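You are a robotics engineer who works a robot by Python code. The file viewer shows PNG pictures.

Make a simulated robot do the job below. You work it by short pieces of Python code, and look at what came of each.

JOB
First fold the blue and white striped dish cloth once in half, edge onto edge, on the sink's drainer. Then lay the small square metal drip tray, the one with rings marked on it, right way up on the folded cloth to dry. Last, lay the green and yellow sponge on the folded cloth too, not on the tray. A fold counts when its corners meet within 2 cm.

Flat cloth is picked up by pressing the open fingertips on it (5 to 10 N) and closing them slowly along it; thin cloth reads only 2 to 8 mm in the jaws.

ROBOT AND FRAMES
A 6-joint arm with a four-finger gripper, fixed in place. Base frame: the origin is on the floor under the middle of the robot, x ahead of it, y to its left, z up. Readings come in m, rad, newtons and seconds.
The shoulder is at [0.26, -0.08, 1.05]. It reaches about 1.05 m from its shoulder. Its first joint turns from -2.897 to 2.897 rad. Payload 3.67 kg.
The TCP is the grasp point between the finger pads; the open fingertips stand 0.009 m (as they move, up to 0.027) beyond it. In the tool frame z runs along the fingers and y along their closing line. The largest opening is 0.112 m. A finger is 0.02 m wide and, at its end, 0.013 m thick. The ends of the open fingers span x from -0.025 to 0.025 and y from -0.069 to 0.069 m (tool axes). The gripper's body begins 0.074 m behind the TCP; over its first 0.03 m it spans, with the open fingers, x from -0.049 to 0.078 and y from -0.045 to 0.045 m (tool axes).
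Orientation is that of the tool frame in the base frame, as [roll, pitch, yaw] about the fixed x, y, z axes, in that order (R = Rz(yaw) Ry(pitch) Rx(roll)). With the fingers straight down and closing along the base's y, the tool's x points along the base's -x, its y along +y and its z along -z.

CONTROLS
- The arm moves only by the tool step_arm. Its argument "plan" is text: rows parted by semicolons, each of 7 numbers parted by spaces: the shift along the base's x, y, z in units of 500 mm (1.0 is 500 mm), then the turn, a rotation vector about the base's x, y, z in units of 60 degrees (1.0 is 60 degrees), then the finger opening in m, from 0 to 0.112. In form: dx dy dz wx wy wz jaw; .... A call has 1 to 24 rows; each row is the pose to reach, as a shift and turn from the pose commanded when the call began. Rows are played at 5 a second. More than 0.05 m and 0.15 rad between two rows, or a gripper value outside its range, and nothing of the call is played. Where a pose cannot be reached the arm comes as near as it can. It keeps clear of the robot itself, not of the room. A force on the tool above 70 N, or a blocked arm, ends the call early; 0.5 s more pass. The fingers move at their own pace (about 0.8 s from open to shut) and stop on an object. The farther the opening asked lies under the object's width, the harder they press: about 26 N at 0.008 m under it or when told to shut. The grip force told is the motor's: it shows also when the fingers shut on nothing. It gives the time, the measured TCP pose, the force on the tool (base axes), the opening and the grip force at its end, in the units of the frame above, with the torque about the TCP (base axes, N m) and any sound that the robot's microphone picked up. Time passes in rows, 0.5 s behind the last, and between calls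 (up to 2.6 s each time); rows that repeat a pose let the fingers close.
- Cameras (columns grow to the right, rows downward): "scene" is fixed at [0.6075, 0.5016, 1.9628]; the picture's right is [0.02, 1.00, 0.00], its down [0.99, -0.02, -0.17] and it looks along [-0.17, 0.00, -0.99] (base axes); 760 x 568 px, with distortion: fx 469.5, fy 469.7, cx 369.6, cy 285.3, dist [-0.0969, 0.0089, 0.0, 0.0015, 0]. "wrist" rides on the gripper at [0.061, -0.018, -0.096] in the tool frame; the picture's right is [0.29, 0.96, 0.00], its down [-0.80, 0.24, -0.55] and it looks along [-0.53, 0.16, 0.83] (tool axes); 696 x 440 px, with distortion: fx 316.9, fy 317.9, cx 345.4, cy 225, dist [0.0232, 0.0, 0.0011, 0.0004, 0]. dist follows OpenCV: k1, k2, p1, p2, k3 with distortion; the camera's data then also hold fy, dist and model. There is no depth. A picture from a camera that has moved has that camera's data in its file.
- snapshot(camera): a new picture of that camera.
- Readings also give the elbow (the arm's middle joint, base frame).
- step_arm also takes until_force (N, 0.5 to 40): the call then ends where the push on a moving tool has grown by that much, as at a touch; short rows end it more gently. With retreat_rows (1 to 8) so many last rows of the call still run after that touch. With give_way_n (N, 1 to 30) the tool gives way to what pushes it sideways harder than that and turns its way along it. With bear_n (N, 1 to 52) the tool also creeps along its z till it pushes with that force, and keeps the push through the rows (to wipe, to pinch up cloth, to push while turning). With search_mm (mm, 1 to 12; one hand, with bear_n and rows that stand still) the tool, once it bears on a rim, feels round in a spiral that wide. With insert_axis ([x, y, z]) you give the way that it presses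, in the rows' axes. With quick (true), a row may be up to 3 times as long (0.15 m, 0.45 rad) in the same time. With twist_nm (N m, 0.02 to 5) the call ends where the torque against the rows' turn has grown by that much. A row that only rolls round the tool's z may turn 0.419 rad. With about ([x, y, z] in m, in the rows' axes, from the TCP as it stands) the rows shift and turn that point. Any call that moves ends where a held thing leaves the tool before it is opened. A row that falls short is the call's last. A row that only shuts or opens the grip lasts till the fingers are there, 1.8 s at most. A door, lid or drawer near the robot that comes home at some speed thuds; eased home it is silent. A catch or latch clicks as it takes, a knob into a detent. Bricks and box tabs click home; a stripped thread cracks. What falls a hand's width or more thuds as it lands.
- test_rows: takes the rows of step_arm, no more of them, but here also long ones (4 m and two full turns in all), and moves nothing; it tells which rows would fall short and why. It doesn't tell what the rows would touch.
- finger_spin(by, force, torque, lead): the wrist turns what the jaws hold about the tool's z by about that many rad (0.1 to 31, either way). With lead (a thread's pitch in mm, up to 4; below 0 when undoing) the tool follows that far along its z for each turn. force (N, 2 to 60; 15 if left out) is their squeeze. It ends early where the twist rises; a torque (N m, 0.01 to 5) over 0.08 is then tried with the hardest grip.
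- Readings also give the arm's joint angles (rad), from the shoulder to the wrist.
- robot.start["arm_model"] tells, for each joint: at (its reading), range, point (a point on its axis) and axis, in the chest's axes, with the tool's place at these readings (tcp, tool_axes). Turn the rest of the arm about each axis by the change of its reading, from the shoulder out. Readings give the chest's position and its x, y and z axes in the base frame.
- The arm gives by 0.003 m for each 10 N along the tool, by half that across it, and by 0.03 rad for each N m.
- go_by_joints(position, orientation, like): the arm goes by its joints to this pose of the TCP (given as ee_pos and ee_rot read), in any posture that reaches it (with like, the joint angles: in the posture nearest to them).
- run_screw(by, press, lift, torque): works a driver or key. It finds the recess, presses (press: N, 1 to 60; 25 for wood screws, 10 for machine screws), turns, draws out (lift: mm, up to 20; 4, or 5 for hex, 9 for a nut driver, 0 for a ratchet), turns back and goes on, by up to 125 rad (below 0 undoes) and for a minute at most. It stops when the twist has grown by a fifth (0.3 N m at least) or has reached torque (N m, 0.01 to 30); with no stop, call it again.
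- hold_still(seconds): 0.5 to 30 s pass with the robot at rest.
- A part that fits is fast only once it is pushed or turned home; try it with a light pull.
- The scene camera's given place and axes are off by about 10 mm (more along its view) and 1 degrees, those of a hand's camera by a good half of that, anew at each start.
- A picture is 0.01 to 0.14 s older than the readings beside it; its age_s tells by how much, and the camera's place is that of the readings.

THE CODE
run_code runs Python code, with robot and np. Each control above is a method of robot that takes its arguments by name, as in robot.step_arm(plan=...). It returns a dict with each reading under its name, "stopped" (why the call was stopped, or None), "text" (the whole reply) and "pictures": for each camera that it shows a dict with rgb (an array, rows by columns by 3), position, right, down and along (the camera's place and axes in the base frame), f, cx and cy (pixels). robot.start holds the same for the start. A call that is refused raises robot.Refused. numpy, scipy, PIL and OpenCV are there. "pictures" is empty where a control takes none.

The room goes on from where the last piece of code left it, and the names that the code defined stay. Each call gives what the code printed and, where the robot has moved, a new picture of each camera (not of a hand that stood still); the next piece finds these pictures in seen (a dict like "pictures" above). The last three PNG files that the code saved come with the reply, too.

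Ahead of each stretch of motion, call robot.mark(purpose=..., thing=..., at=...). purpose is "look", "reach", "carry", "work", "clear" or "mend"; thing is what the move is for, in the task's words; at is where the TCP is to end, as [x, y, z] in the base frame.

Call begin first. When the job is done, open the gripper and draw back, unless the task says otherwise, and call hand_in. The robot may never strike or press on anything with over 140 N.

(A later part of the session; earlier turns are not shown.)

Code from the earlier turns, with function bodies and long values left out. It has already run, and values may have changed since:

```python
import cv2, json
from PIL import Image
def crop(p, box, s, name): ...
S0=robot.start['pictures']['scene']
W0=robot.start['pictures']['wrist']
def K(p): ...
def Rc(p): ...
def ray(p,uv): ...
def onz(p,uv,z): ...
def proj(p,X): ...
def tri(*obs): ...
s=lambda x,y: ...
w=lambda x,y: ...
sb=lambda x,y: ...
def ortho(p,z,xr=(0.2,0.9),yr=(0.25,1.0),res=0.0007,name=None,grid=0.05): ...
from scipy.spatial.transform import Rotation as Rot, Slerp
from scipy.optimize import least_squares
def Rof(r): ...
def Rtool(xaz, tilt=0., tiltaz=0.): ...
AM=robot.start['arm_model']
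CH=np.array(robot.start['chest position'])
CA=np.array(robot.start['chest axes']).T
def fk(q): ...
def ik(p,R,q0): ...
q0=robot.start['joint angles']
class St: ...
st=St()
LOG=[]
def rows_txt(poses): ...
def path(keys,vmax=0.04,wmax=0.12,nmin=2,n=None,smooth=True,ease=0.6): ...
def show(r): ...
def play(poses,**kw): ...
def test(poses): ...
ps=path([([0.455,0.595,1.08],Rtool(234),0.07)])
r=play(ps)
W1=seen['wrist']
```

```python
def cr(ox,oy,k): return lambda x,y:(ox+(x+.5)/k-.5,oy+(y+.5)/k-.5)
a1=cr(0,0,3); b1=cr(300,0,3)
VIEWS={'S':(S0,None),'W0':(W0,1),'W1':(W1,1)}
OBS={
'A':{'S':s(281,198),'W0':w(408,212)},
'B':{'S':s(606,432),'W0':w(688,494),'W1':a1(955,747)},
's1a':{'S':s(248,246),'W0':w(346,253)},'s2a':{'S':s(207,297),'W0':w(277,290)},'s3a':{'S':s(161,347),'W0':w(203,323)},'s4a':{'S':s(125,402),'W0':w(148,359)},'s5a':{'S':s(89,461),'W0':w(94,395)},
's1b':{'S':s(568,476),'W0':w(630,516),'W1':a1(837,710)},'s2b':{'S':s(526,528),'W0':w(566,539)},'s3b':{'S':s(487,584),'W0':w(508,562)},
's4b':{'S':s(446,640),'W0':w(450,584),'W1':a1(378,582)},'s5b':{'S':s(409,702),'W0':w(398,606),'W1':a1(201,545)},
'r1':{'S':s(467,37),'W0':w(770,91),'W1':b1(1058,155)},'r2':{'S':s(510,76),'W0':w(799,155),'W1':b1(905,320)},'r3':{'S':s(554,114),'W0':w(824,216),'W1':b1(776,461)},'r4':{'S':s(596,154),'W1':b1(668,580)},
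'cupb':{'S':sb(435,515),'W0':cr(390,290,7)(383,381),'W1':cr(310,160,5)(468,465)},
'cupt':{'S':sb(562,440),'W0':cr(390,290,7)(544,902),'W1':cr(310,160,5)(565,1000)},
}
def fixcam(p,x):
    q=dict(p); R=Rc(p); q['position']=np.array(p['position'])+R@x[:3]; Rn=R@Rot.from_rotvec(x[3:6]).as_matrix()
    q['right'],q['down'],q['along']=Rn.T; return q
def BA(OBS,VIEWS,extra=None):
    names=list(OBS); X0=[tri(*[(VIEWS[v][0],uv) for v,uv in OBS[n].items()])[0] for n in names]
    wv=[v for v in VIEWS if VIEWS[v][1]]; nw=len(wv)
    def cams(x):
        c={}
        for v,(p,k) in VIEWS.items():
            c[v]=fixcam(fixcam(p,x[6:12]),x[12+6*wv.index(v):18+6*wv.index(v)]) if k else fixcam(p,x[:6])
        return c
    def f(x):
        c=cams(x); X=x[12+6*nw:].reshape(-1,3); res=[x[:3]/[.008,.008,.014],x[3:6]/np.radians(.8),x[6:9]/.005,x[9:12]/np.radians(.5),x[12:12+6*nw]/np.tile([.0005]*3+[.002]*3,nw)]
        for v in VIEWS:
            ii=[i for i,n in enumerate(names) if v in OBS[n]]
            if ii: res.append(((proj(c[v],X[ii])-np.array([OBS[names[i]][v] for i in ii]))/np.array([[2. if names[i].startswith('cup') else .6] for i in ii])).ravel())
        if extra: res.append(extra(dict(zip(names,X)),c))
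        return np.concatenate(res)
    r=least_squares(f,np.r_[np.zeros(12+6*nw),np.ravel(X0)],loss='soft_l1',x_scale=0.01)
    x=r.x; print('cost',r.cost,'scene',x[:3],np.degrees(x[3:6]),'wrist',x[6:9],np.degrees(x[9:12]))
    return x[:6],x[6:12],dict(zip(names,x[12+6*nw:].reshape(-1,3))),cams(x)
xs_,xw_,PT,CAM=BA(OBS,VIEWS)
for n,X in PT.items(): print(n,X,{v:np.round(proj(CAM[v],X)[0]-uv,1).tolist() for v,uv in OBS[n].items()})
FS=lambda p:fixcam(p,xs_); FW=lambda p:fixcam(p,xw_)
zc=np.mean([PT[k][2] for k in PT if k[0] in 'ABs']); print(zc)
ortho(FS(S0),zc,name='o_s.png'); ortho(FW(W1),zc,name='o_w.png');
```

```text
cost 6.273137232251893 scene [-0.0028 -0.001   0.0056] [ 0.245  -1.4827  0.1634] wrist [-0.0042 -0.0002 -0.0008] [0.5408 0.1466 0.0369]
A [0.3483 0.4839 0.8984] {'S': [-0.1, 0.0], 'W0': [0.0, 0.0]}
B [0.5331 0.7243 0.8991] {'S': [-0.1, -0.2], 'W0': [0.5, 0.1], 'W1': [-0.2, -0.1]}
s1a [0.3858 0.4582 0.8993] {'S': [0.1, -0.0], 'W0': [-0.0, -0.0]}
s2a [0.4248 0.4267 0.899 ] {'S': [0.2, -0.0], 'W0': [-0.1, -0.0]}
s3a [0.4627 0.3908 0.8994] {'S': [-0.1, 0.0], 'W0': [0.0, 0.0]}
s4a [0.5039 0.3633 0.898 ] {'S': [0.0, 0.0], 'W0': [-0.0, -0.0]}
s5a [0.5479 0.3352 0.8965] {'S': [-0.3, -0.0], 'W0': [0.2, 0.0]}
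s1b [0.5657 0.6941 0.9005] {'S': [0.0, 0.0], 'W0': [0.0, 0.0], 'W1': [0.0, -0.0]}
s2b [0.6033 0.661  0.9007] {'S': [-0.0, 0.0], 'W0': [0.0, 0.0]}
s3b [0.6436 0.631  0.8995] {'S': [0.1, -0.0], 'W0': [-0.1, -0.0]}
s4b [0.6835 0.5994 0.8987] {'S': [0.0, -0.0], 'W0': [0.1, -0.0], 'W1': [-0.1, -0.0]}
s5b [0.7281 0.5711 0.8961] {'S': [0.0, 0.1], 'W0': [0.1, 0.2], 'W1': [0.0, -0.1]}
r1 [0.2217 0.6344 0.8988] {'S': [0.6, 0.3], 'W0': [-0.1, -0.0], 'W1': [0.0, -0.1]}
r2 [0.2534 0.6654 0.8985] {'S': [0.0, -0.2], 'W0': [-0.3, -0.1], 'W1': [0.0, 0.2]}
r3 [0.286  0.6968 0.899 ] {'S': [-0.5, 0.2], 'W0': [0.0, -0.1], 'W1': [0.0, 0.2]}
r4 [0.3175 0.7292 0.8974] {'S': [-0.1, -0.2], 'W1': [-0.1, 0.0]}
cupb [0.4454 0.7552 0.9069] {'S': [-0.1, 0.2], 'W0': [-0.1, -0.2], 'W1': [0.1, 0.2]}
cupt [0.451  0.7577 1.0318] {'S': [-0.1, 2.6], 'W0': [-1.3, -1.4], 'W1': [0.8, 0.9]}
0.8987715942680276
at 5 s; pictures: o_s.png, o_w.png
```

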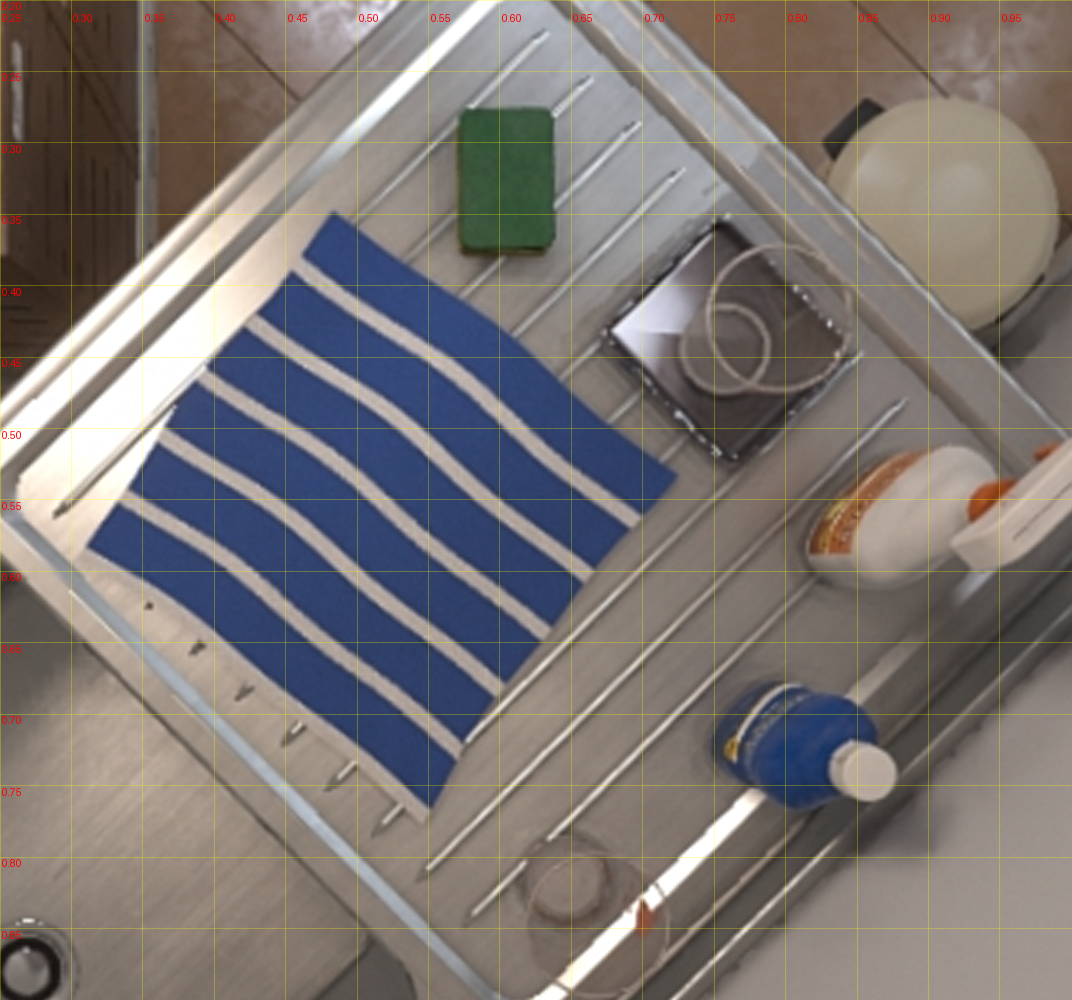

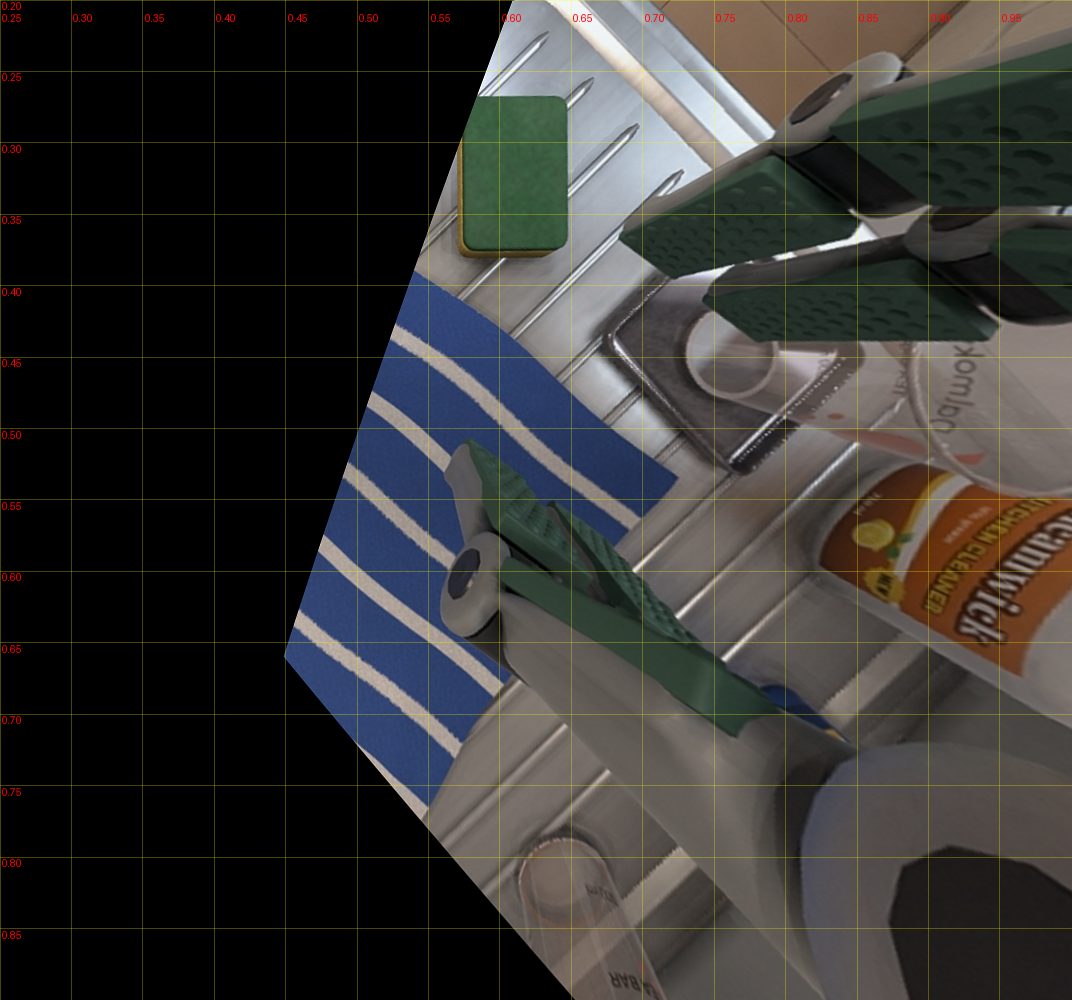

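```python
SC0=FS(S0)
C0={k:onz(SC0,s(*v),0.898) for k,v in dict(A=(281,198),B=(606,432),C=(378,770),D=(51,521)).items()}
print(C0)
vv=(C0['C']+C0['D']-C0['A']-C0['B']); vv[2]=0; vv/=np.linalg.norm(vv); uu=np.array([-vv[1],vv[0],0]); print(vv,uu,np.degrees(np.arctan2(vv[1],vv[0])))
mid=(C0['A']+C0['B'])/2
def blue(p,X):
    uv=proj(p,X); return np.array([cv2.getRectSubPix(p['rgb'].astype(np.float32),(1,1),tuple(map(float,q)))[0,0] for q in uv])
for du in (-.025,0,.025):
    ss=np.arange(-.03,.02,.001); c=blue(FW(W1),mid+du*uu+ss[:,None]*vv); print(du,ss[np.argmax(c[:,2]-c[:,0]>35)])
P0=mid+vv*(-0.006+0.031)
XAZ=233.6
robot.mark(purpose='reach',thing='blue and white striped dish cloth',at=[P0[0],P0[1],0.923])
r=play(path([([P0[0],P0[1],0.936],Rtool(XAZ),0.05)],vmax=0.03))
r=play(path([([P0[0],P0[1],0.912],Rtool(XAZ),0.05)],n=8,ease=0),until_force=4)
```

```text
{'A': array([0.3482, 0.4841, 0.898 ]), 'B': array([0.5334, 0.7246, 0.898 ]), 'C': array([0.776 , 0.5471, 0.898 ]), 'D': array([0.5924, 0.3074, 0.898 ])}
[ 0.8085 -0.5884  0.    ] [0.5884 0.8085 0.    ] -36.04561923555432
-0.025 -0.005999999999999978
0 -0.005999999999999978
0.025 -0.002999999999999975
t 6.4 pos [0.4606, 0.5875, 0.9377] rot [3.139, -0.002, -2.206] F [-0.2, 0.1, -0.5] T [-0.01, -0.02, 0.03] gap 0.05 grip 0.0 stopped None
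    joint angles: [-1.379, 0.82, 0.0, 1.216, 0.002, 1.103, 0.443] | joints allow a turn about the tool's z of: [2.443, -3.316]
t 8.3 pos [0.4594, 0.589, 0.9232] rot [3.139, 0.0, -2.206] F [0.3, 0.6, 0.4] T [-0.01, -0.01, 0.0] gap 0.05 grip 0.1 stopped stopped in row 7: the force on the tool changed by as much as was asked; the commanded pose now lies on the row's line, as far along as the tool got
    joint angles: [-1.381, 0.838, 0.0, 1.225, 0.002, 1.077, 0.443] | joints allow a turn about the tool's z of: [2.443, -3.316] | stopped in row 7: the force on the tool changed by as much as was asked; the commanded pose now lies on the row's line, as far along as the tool got
at 8 s; pictures: scene, wrist
```

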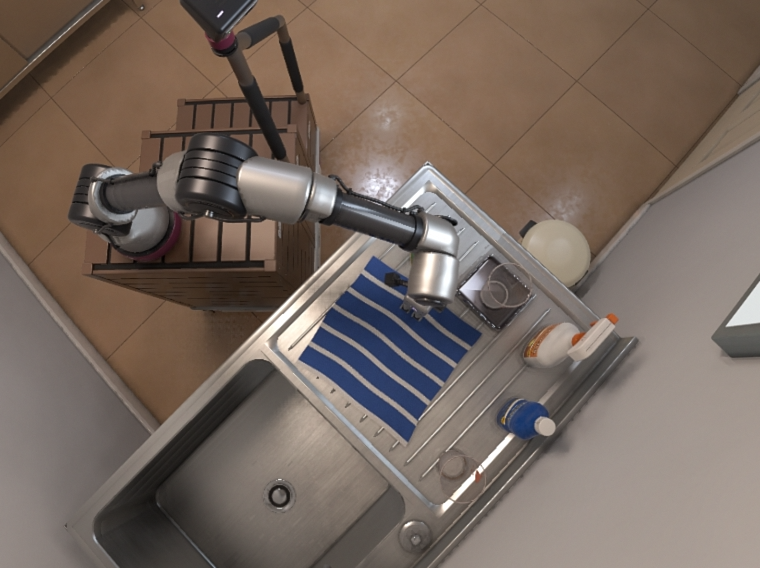

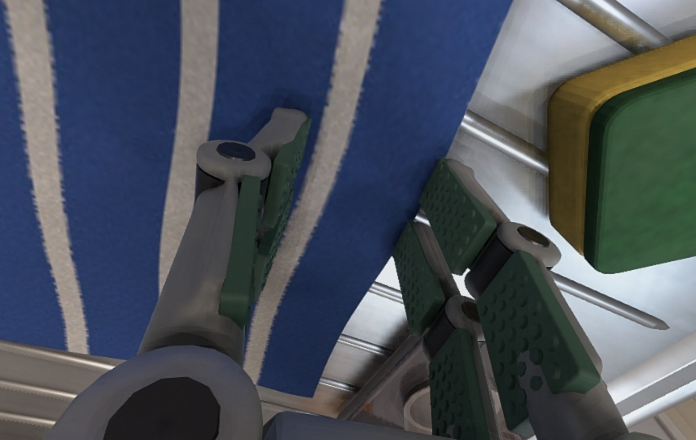

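```python
S2=seen['scene']; W2=seen['wrist']; R2=r
crop(W2,(250,80,520,300),4,'a.png')
p=FW(W2); Rt=Rof(r); tcp=np.array(r['ee_pos'])
for uv in [(443,158),(419,203),(411,222),(393,256),(311,118)]:
    X=onz(p,uv,0.899); print(uv,X,Rt.T@(X-tcp))
for uv in [(470,100),(449,150),(418,212),(388,262),(360,304)]:
    X=onz(p,uv,0.899); print('edge',uv,X,Rt.T@(X-tcp))
```

```text
(443, 158) [0.4207 0.5842 0.899 ] [0.0268 0.0283 0.0243]
(419, 203) [0.4341 0.6012 0.899 ] [0.0052 0.0275 0.0243]
(411, 222) [0.4396 0.6096 0.899 ] [-0.0048  0.0281  0.0243]
(393, 256) [0.4523 0.6258 0.899 ] [-0.0254  0.0275  0.0243]
(311, 118) [0.4642 0.552  0.899 ] [ 0.0269 -0.0259  0.0241]
edge (470, 100) [0.4077 0.5656 0.899 ] [0.0495 0.0276 0.0243]
edge (449, 150) [0.4179 0.5817 0.899 ] [0.0305 0.029  0.0243]
edge (418, 212) [0.4355 0.6055 0.899 ] [0.0009 0.029  0.0243]
edge (388, 262) [0.4556 0.6286 0.899 ] [-0.0296  0.0265  0.0243]
edge (360, 304) [0.4777 0.6518 0.899 ] [-0.0614  0.0225  0.0243]
at 8 s; pictures: a.png
```

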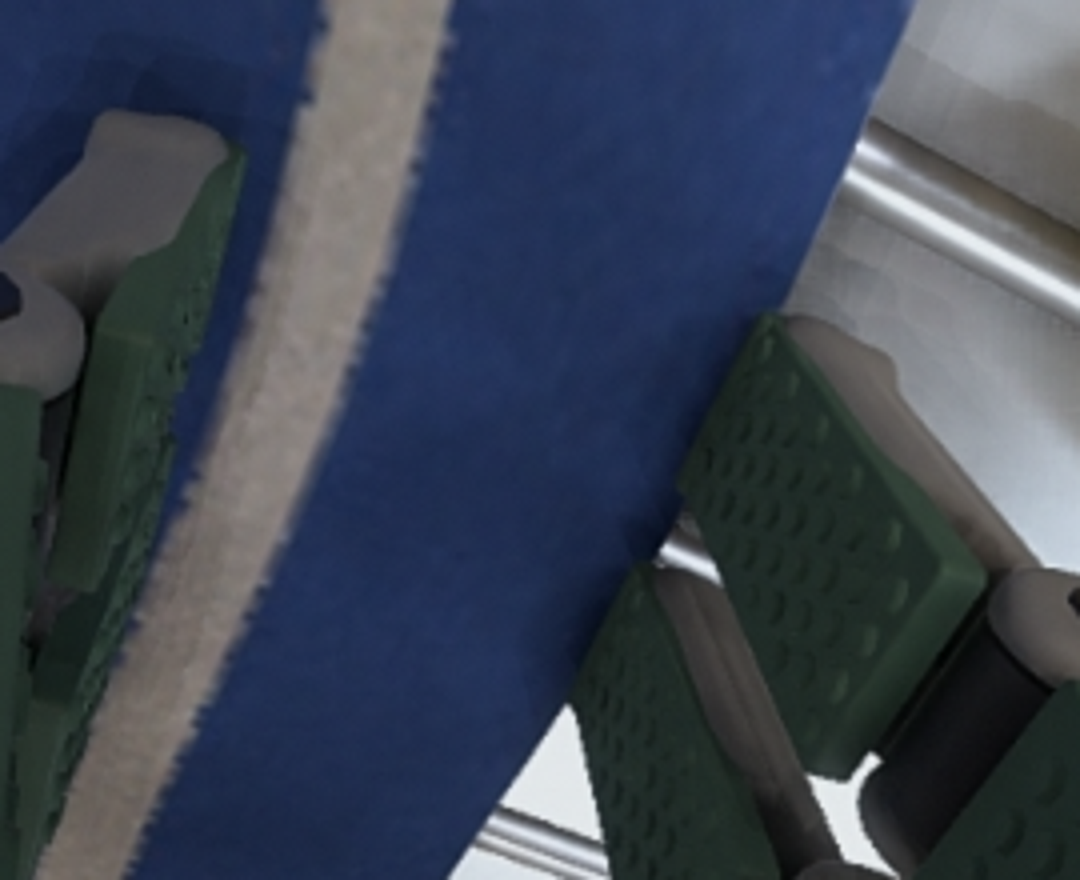

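```python
robot.mark(purpose='work',thing='blue and white striped dish cloth',at=[float(v) for v in st.p])
js=[0.05]*3+list(np.arange(0.045,-0.001,-0.005))+[0,0]
r=play([(st.p,st.R,max(0,j)) for j in js],bear_n=7)
```

```text
t 17.1 pos [0.4618, 0.5878, 0.9218] rot [3.138, -0.002, -2.204] F [0.0, -0.4, 7.0] T [-0.03, -0.01, -0.01] gap 0.0025 grip 25.8 stopped None
    mean force: [-0.01, -0.43, 6.84] | joint angles: [-1.379, 0.841, 0.0, 1.222, 0.003, 1.077, 0.44] | joints allow a turn about the tool's z of: [2.443, -3.316]
at 17 s; pictures: scene, wrist
```

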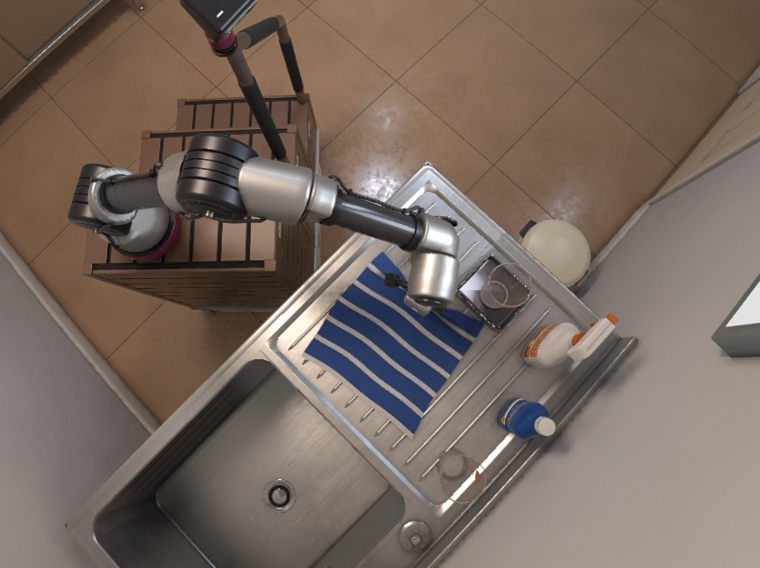

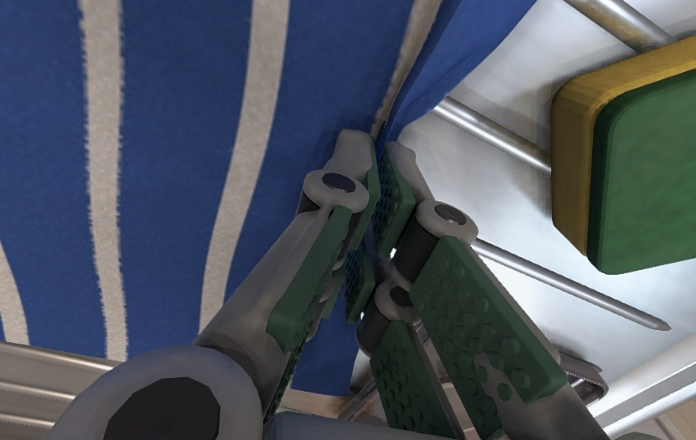

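```python
S3=seen['scene']; W3=seen['wrist']
crop(S3,(280,230,520,460),4,'a.png'); ortho(FS(S3),0.899,xr=(0.28,0.85),yr=(0.25,0.82),res=0.00055,name='o_s.png'); crop(W3,(270,0,560,260),4,'b.png')
```

```text
at 17 s; pictures: a.png, o_s.png, b.png
```

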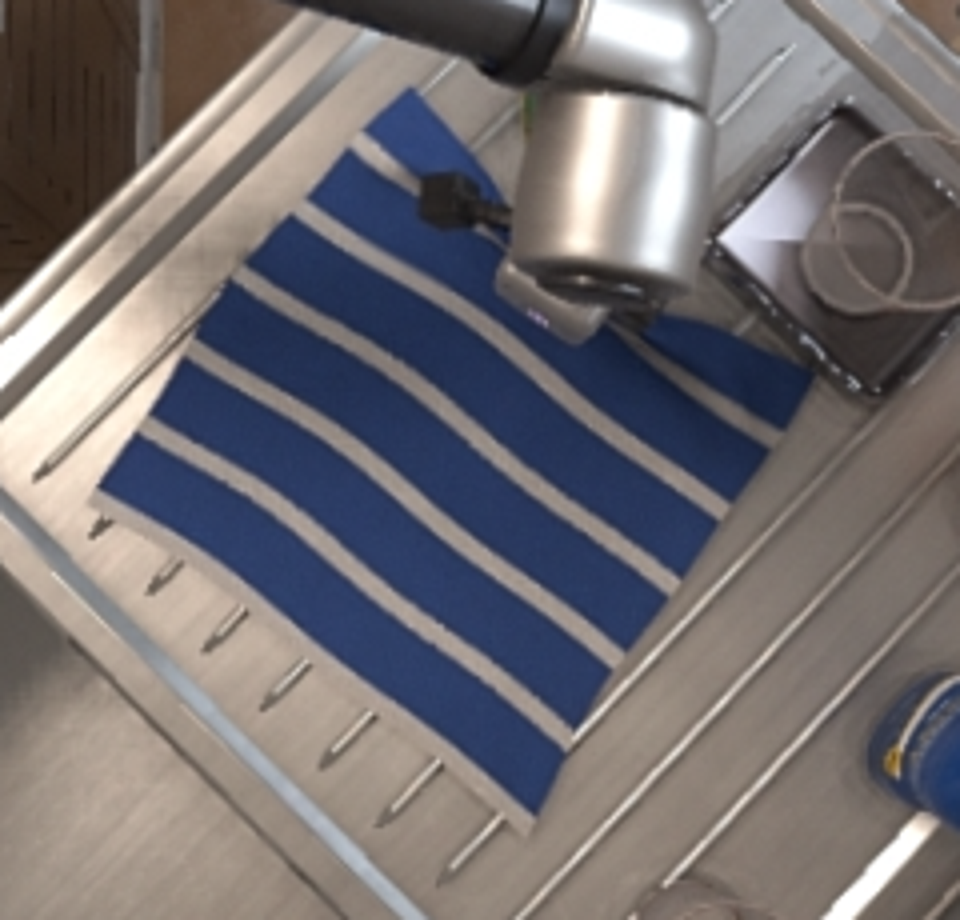

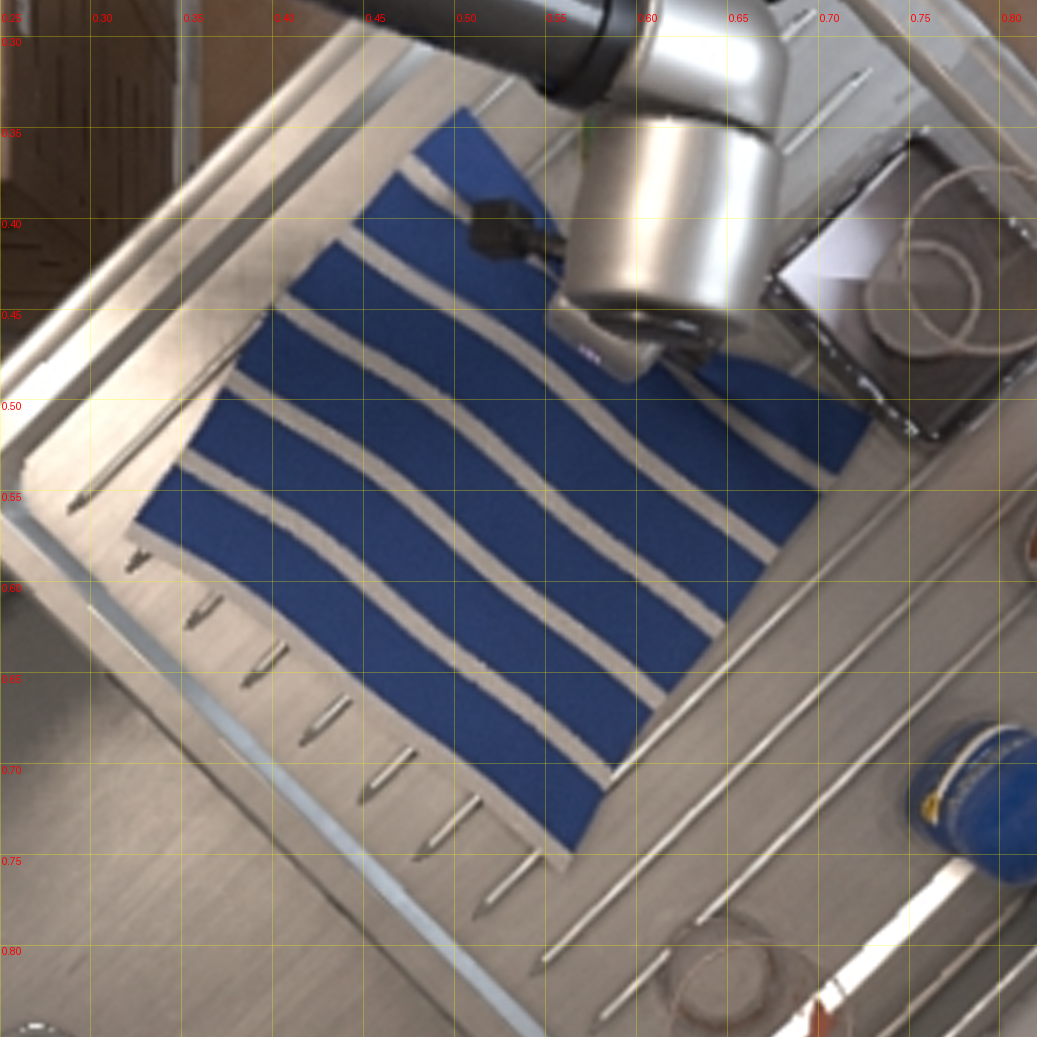

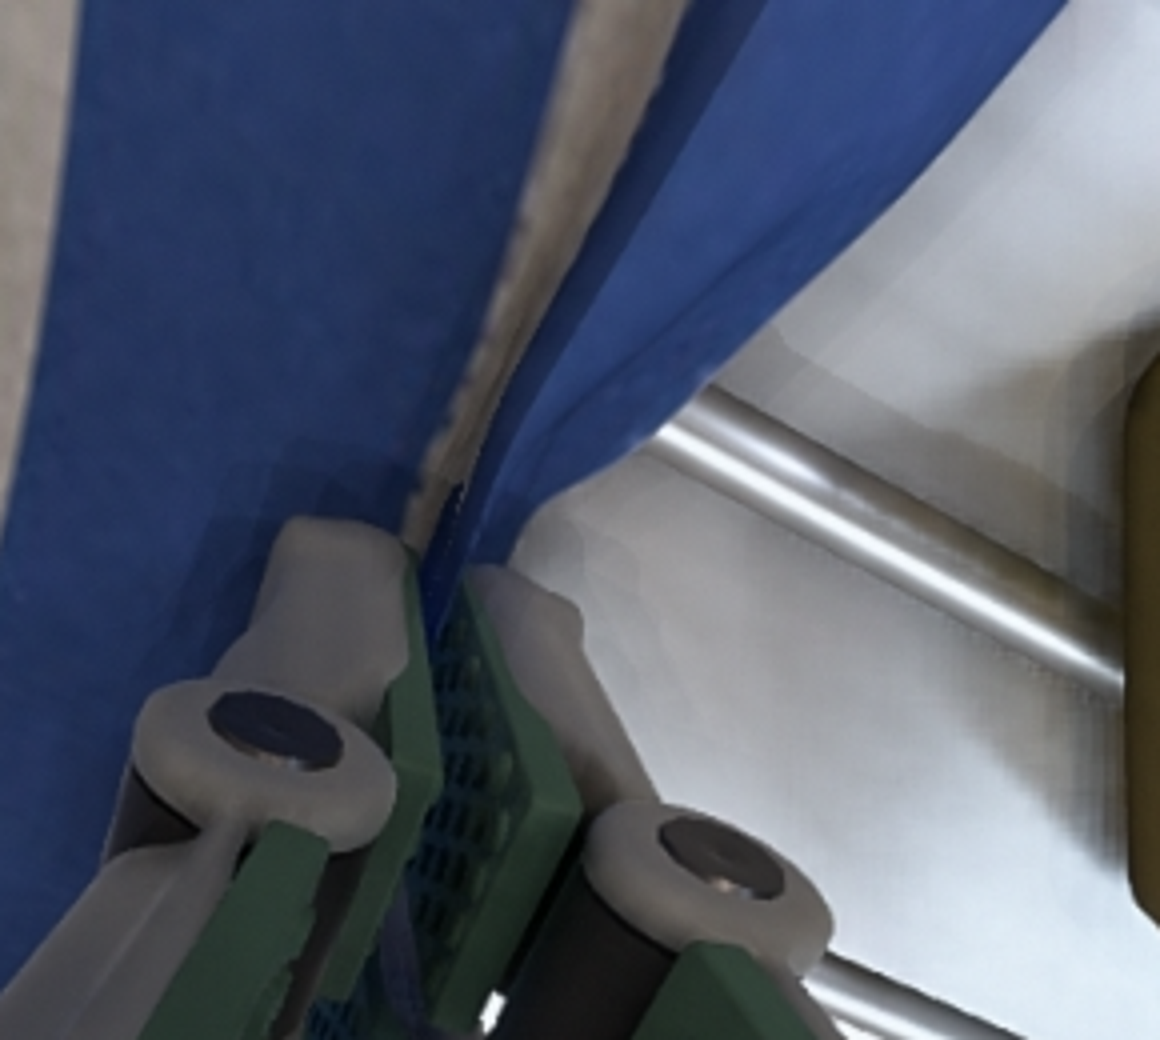

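```python
TIP=0.027
T0=st.p.copy(); T0[2]=0.897
def tippose(s_,h,tilt,j,du=0.):
    R=Rtool(XAZ,tilt,144.)
    return (T0+vv*s_+uu*du+[0,0,h]-TIP*R[:,2],R,j)
n=16; t=np.arange(1,n+1)/n; t=0.5*t+0.5*(3*t*t-2*t**3)
ps=[tippose(0.101*(1-np.cos(np.radians(110*k))),0.105*np.sin(np.radians(110*k)),45*k**1.2,0.) for k in t]
endp=tippose(0.2026,0.015,50,0)
print(ik(endp[0],endp[1],st.last['joint angles']))
robot.mark(purpose='work',thing='blue and white striped dish cloth',at=[float(v) for v in endp[0]])
r=play(ps)
S4=robot.snapshot(camera='scene')['pictures']['scene']
crop(S4,(280,230,520,460),4,'a.png')
```

```text
(array([-0.7462,  0.9106,  0.    ,  1.1773,  0.871 ,  1.3817, -0.5126]), np.float64(1.1110644559981727e-10))
t 20.6 pos [0.586, 0.4979, 1.0118] rot [2.353, -0.003, -2.206] F [0.8, 0.0, 0.1] T [-0.03, -0.03, 0.03] gap 0.0025 grip 25.9 stopped None
    joint angles: [-0.876, 0.747, 0.0, 1.213, 0.812, 1.34, -0.321] | joints allow a turn about the tool's z of: [3.316, -2.618]
at 21 s; pictures: scene, wrist, a.png
```

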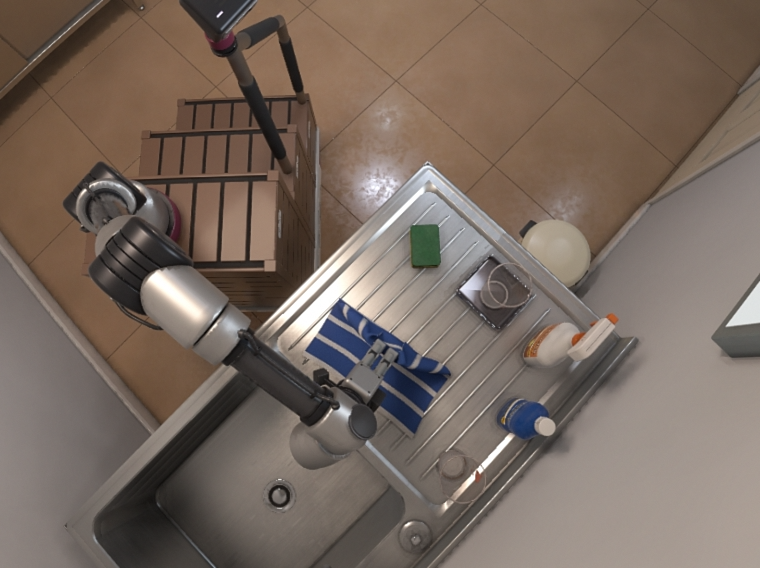

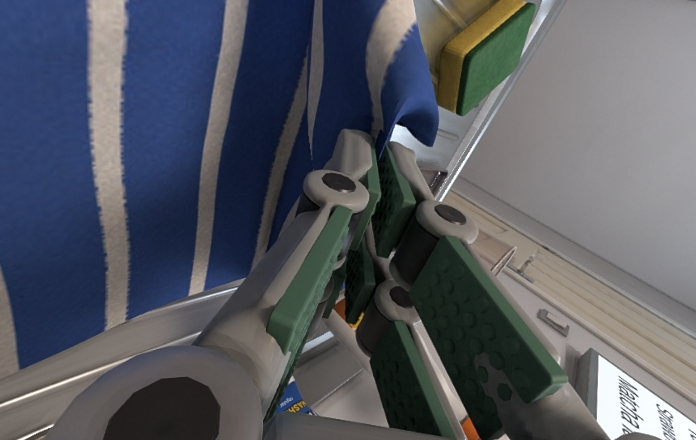

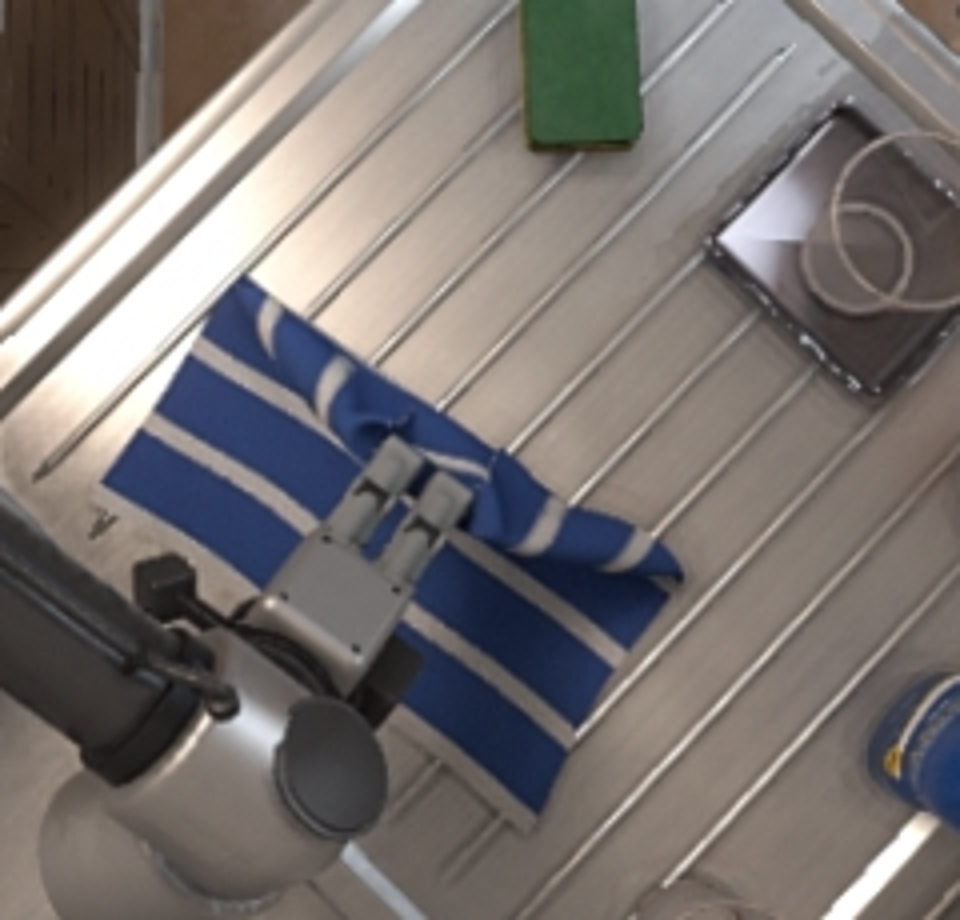

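```python
n=10; t=np.arange(1,n+1)/n; t=0.5*t+0.5*(3*t*t-2*t**3)
ps=[tippose(0.101*(1-np.cos(np.radians(110+59*k))),0.105*np.sin(np.radians(110+59*k)),45+5*k,0.) for k in t]
r=play(ps)
S5=robot.snapshot(camera='scene')['pictures']['scene']
crop(S5,(290,280,470,450),6,'a.png')
```

```text
t 24.6 pos [0.6388, 0.4597, 0.9315] rot [2.268, -0.005, -2.202] F [-0.4, 0.9, -0.6] T [-0.01, -0.04, 0.0] gap 0.0025 grip 25.8 stopped None
    joint angles: [-0.754, 0.899, 0.0, 1.189, 0.874, 1.379, -0.51] | joints allow a turn about the tool's z of: [3.491, -2.443]
at 25 s; pictures: scene, wrist, a.png
```

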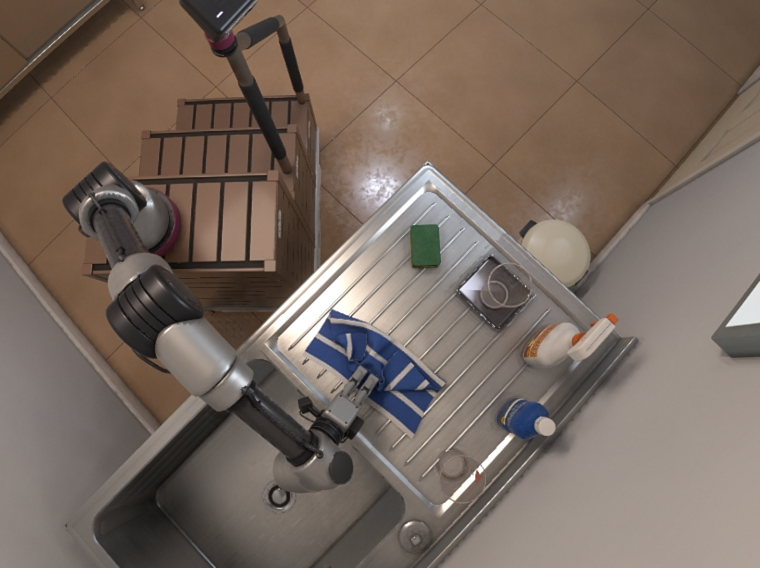

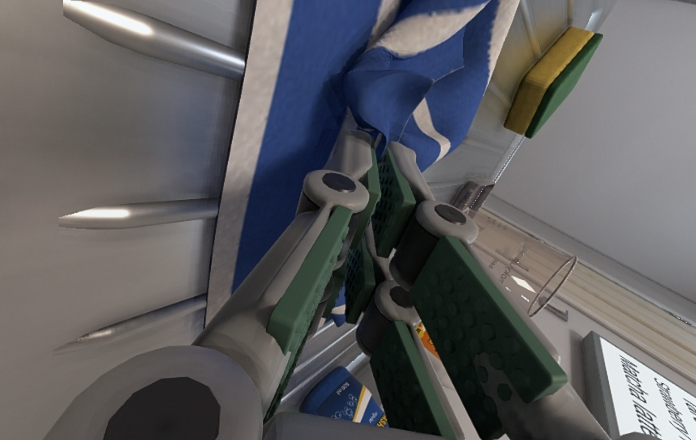

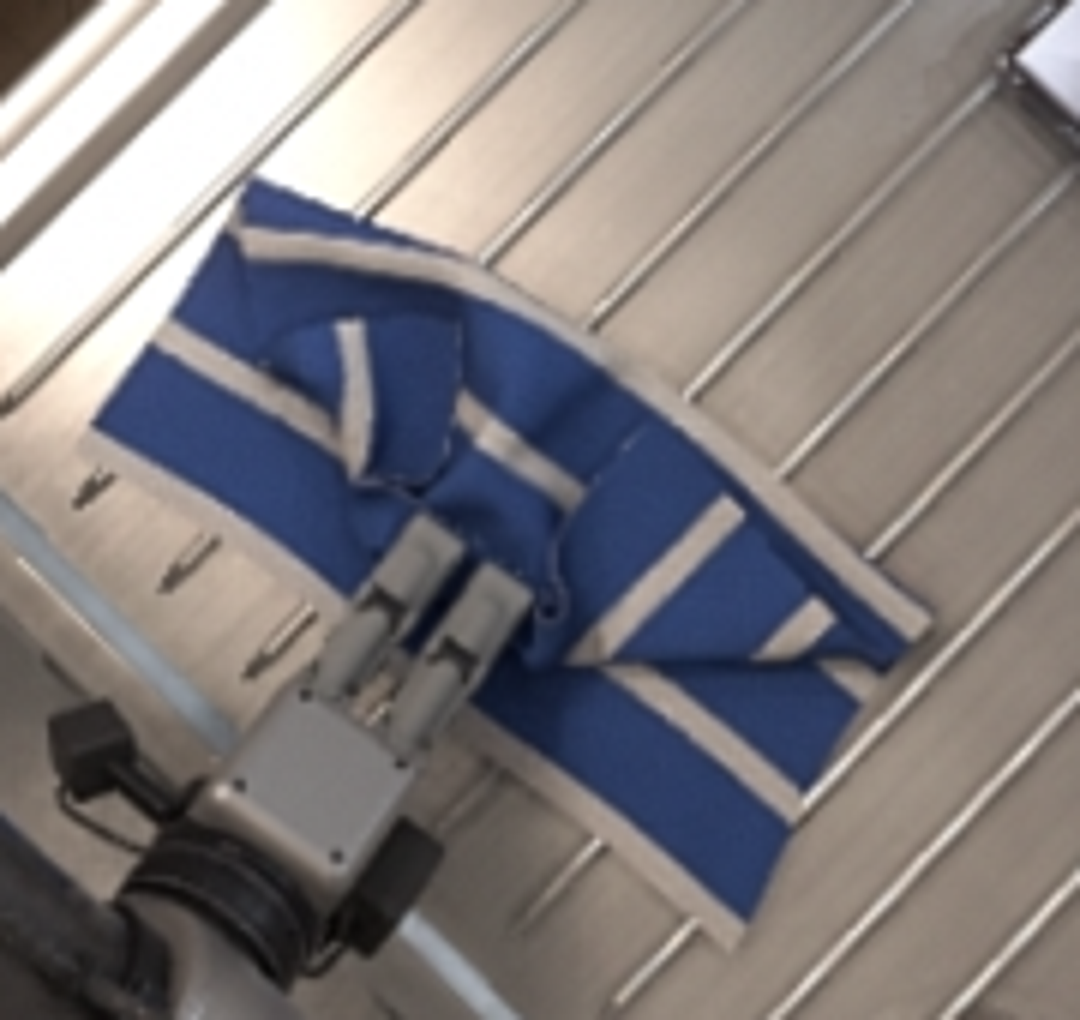

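```python
p0=st.p.copy(); Rn=st.R.copy(); zt=Rn[:,2]; up=np.array([0,0,1.])
endp=p0+up*0.07+vv*0.035
robot.mark(purpose='clear',thing='blue and white striped dish cloth',at=[float(v) for v in endp])
ps=[(p0+up*0.001,Rn,0.012),(p0+up*0.003,Rn,0.022),(p0+up*0.005,Rn,0.032),(p0+up*0.006,Rn,0.036),(p0+up*0.007-zt*0.004,Rn,0.036),(p0+up*0.007-zt*0.014,Rn,0.036),(p0+up*0.009-zt*0.027,Rn,0.036),(p0+up*0.016-zt*0.038,Rn,0.036),(p0+up*0.028-zt*0.044,Rn,0.036),(endp,Rn,0.036)]
r=play(ps)
S6=robot.snapshot(camera='scene')['pictures']['scene']
crop(S6,(290,280,470,450),6,'a.png')
```

```text
t 26.9 pos [0.666, 0.4386, 1.0015] rot [2.268, -0.009, -2.204] F [-0.3, -0.3, 0.2] T [-0.01, -0.02, 0.03] gap 0.0359 grip 0.1 stopped None
    joint angles: [-0.707, 0.834, 0.0, 1.112, 0.841, 1.501, -0.426] | joints allow a turn about the tool's z of: [3.316, -2.443]
at 27 s; pictures: scene, wrist, a.png
```

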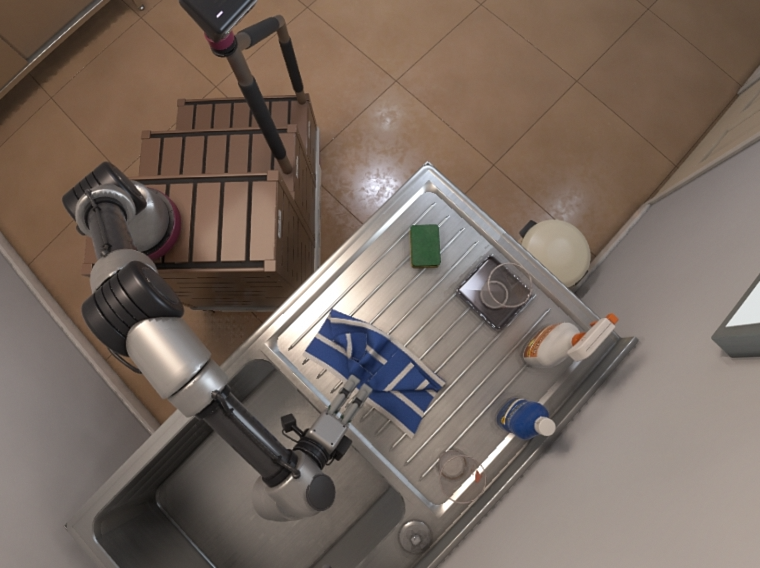

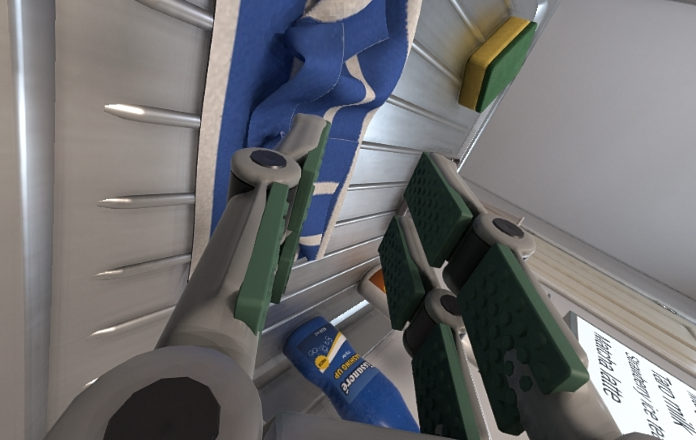

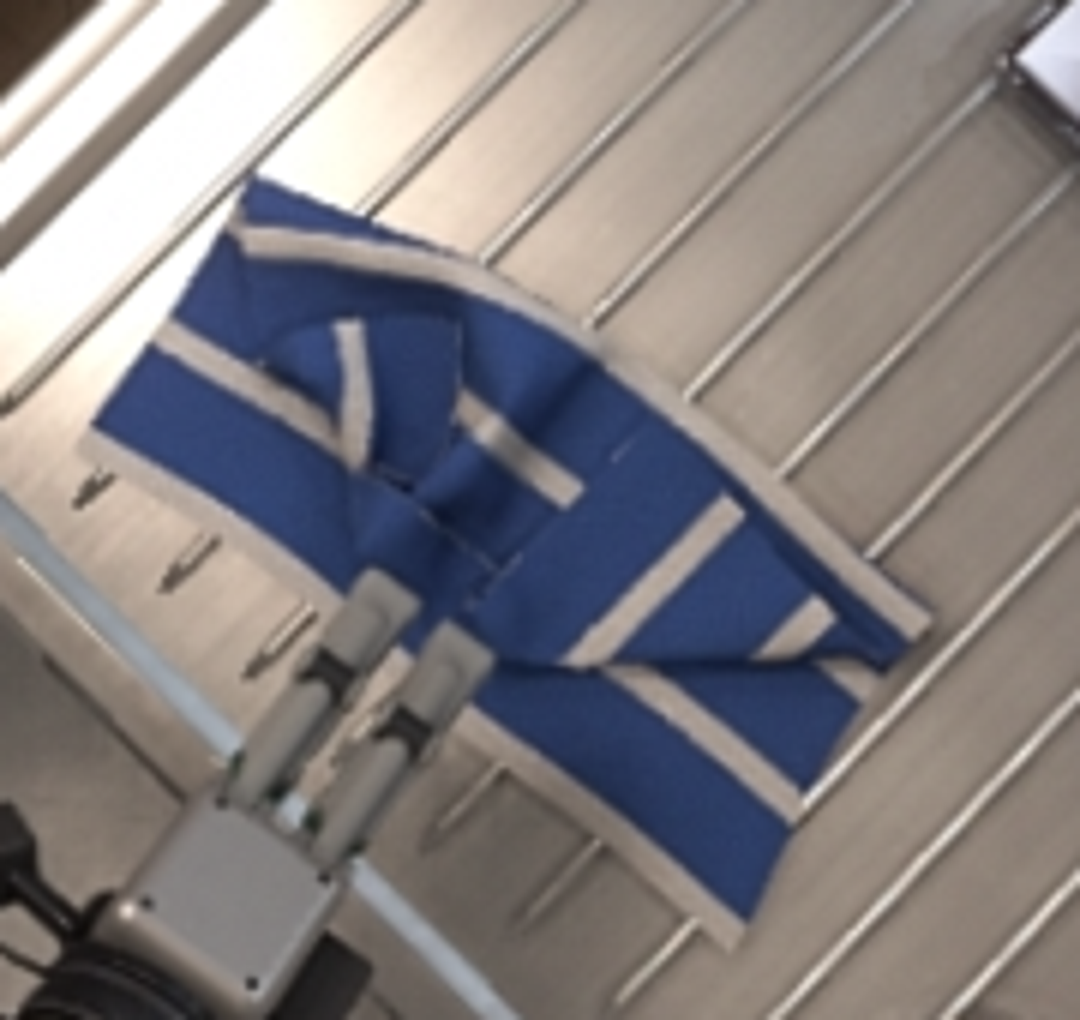

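```python
W6=seen['wrist']; W5=LOG[-2]['pictures']['wrist'] if 'wrist' in LOG[-2]['pictures'] else None
crop(W6,(180,0,440,280),4,'a.png')
def gam(name,g=0.6):
    im=np.array(Image.open(name)).astype(float)/255; Image.fromarray((255*np.clip(im*1.25,0,1)**g).astype(np.uint8)).save(name)
gam('a.png')
snaps=[robot.snapshot(camera='scene')['pictures']['scene'] for _ in range(6)]
S6=dict(snaps[0]); S6['rgb']=np.mean([q['rgb'] for q in snaps],0).astype(np.uint8)
ortho(FS(S6),0.905,xr=(0.42,0.80),yr=(0.28,0.68),res=0.00038,name='o_s.png',grid=0.02); gam('o_s.png',0.8)
if W5: crop(W5,(300,0,530,200),5,'b.png'); gam('b.png')
```

```text
at 27 s; pictures: a.png, o_s.png
```

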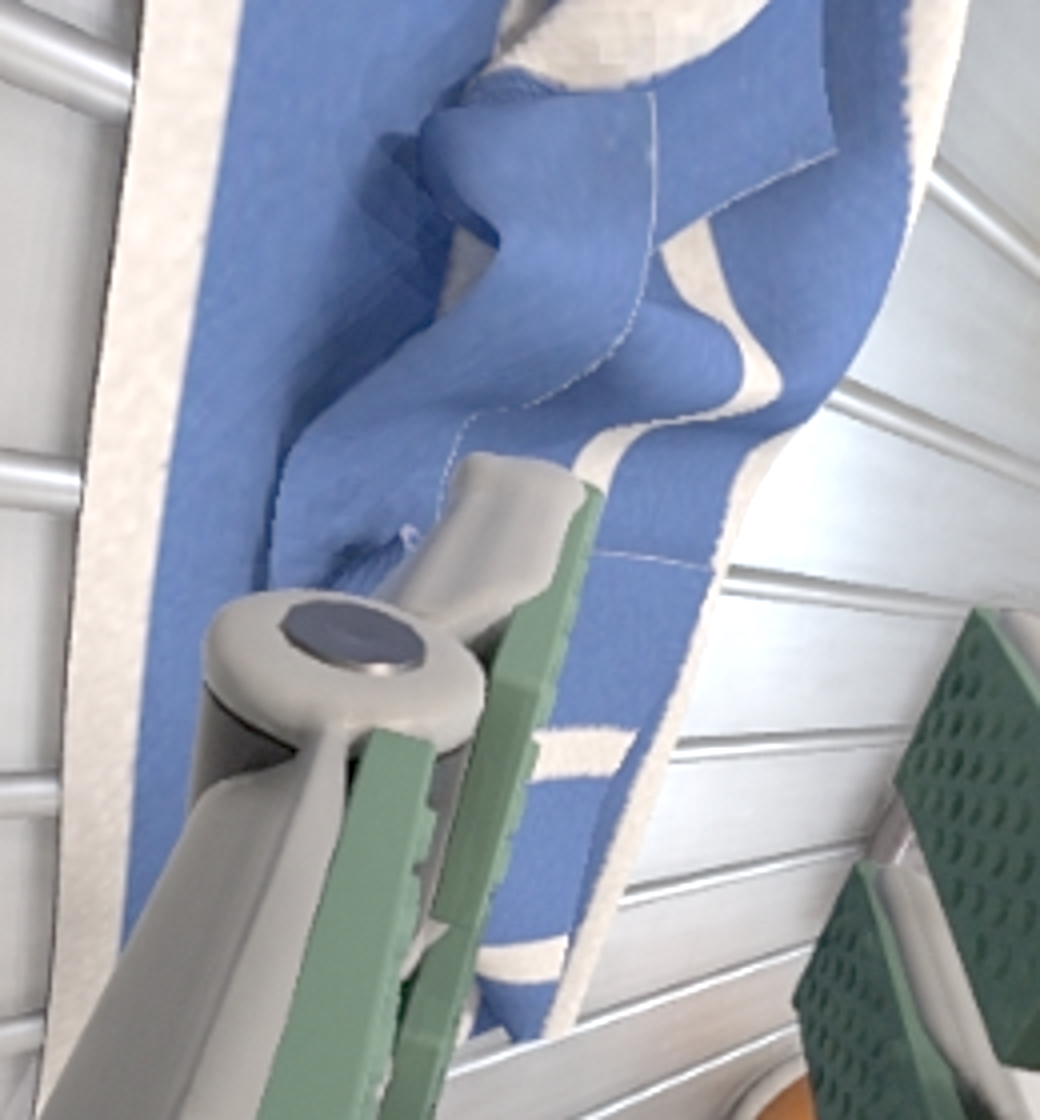

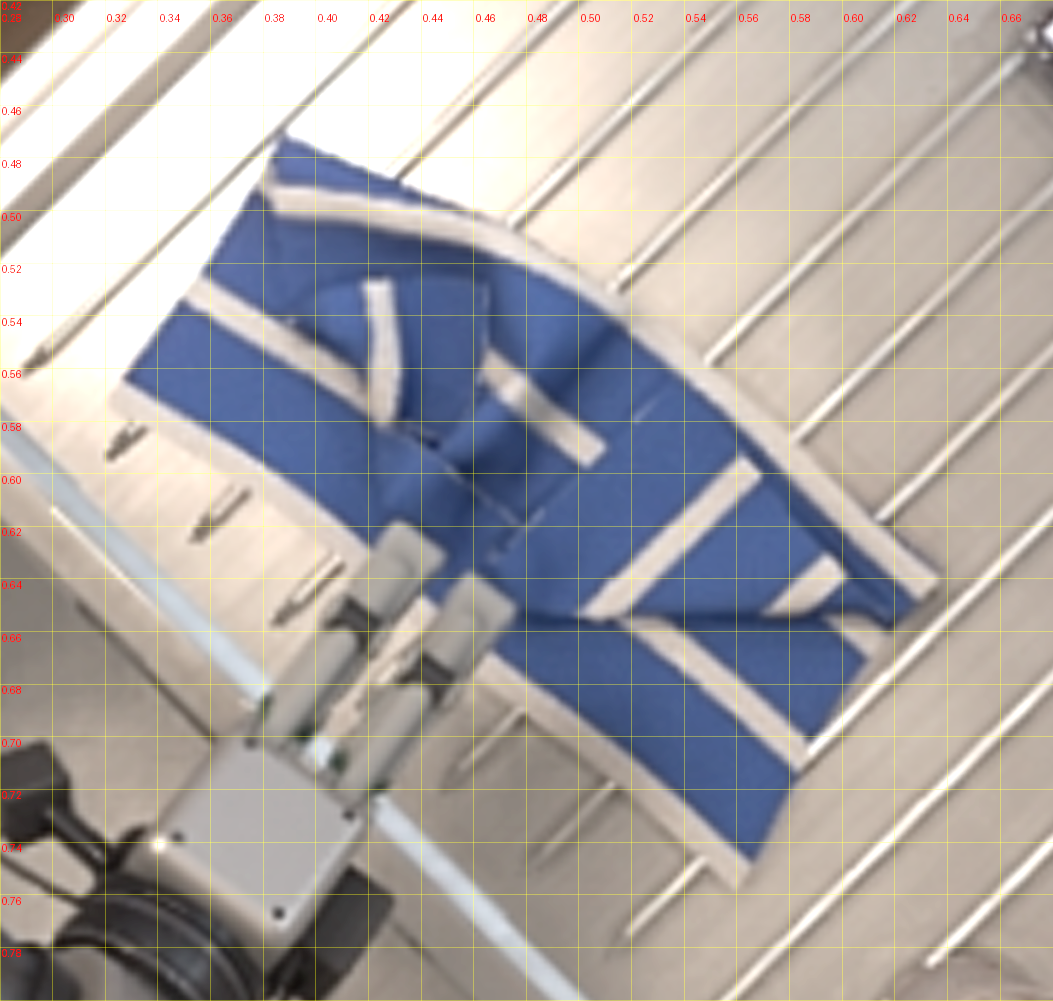

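```python
SC=FS(S6); WC=FW(W6); wa=cr(180,0,4)
def oS(p,z,xr0,yr0,res): return lambda c,r_: tuple(proj(p,[xr0+r_*res,yr0+c*res,z])[0])
o6=oS(SC,0.905,0.42,0.28,0.00038)
for k,(a,b) in {'A':(o6(489,284),wa(835,151)),'A edge/stripe2':(o6(486,350),wa(707,218)),'B':(o6(676,372),wa(718,570)),'s1 B end':(o6(745,455),wa(638,731)),'s1 B end2':(o6(762,476),wa(618,772)),
  's2 B end':(o6(830,556),wa(567,936)),'s2 ridge':(o6(520,385),wa(778,392)),'F right':(o6(938,582),wa(548,1038)),'kink':(o6(440,446),wa(653,95))}.items():
    print(k,*tri((SC,a),(WC,b)))
crop(S6,(320,310,410,390),12,'b.png'); gam('b.png',0.7)
```

```text
A [0.5285 0.4663 0.9084] [0.0005296645593420858, 0.0005296645593419552]
A edge/stripe2 [0.5537 0.4655 0.9015] [0.0013032686430028662, 0.001303268643002835]
B [0.5629 0.538  0.9031] [0.0019279941888721576, 0.0019279941888720891]
s1 B end [0.5939 0.5638 0.9019] [0.0011081826605732444, 0.0011081826605733934]
s1 B end2 [0.602  0.5703 0.9019] [0.0012440057237250398, 0.0012440057237252937]
s2 B end [0.6328 0.5956 0.9085] [0.0017043365931652067, 0.0017043365931653067]
s2 ridge [0.5682 0.479  0.928 ] [0.001367275180482092, 0.0013672751804822015]
F right [0.6448 0.6375 0.9029] [0.0036791109058771213, 0.0036791109058770715]
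kink [0.5833 0.44   0.9154] [0.009978254414077632, 0.009978254414077587]
at 27 s; pictures: b.png
```

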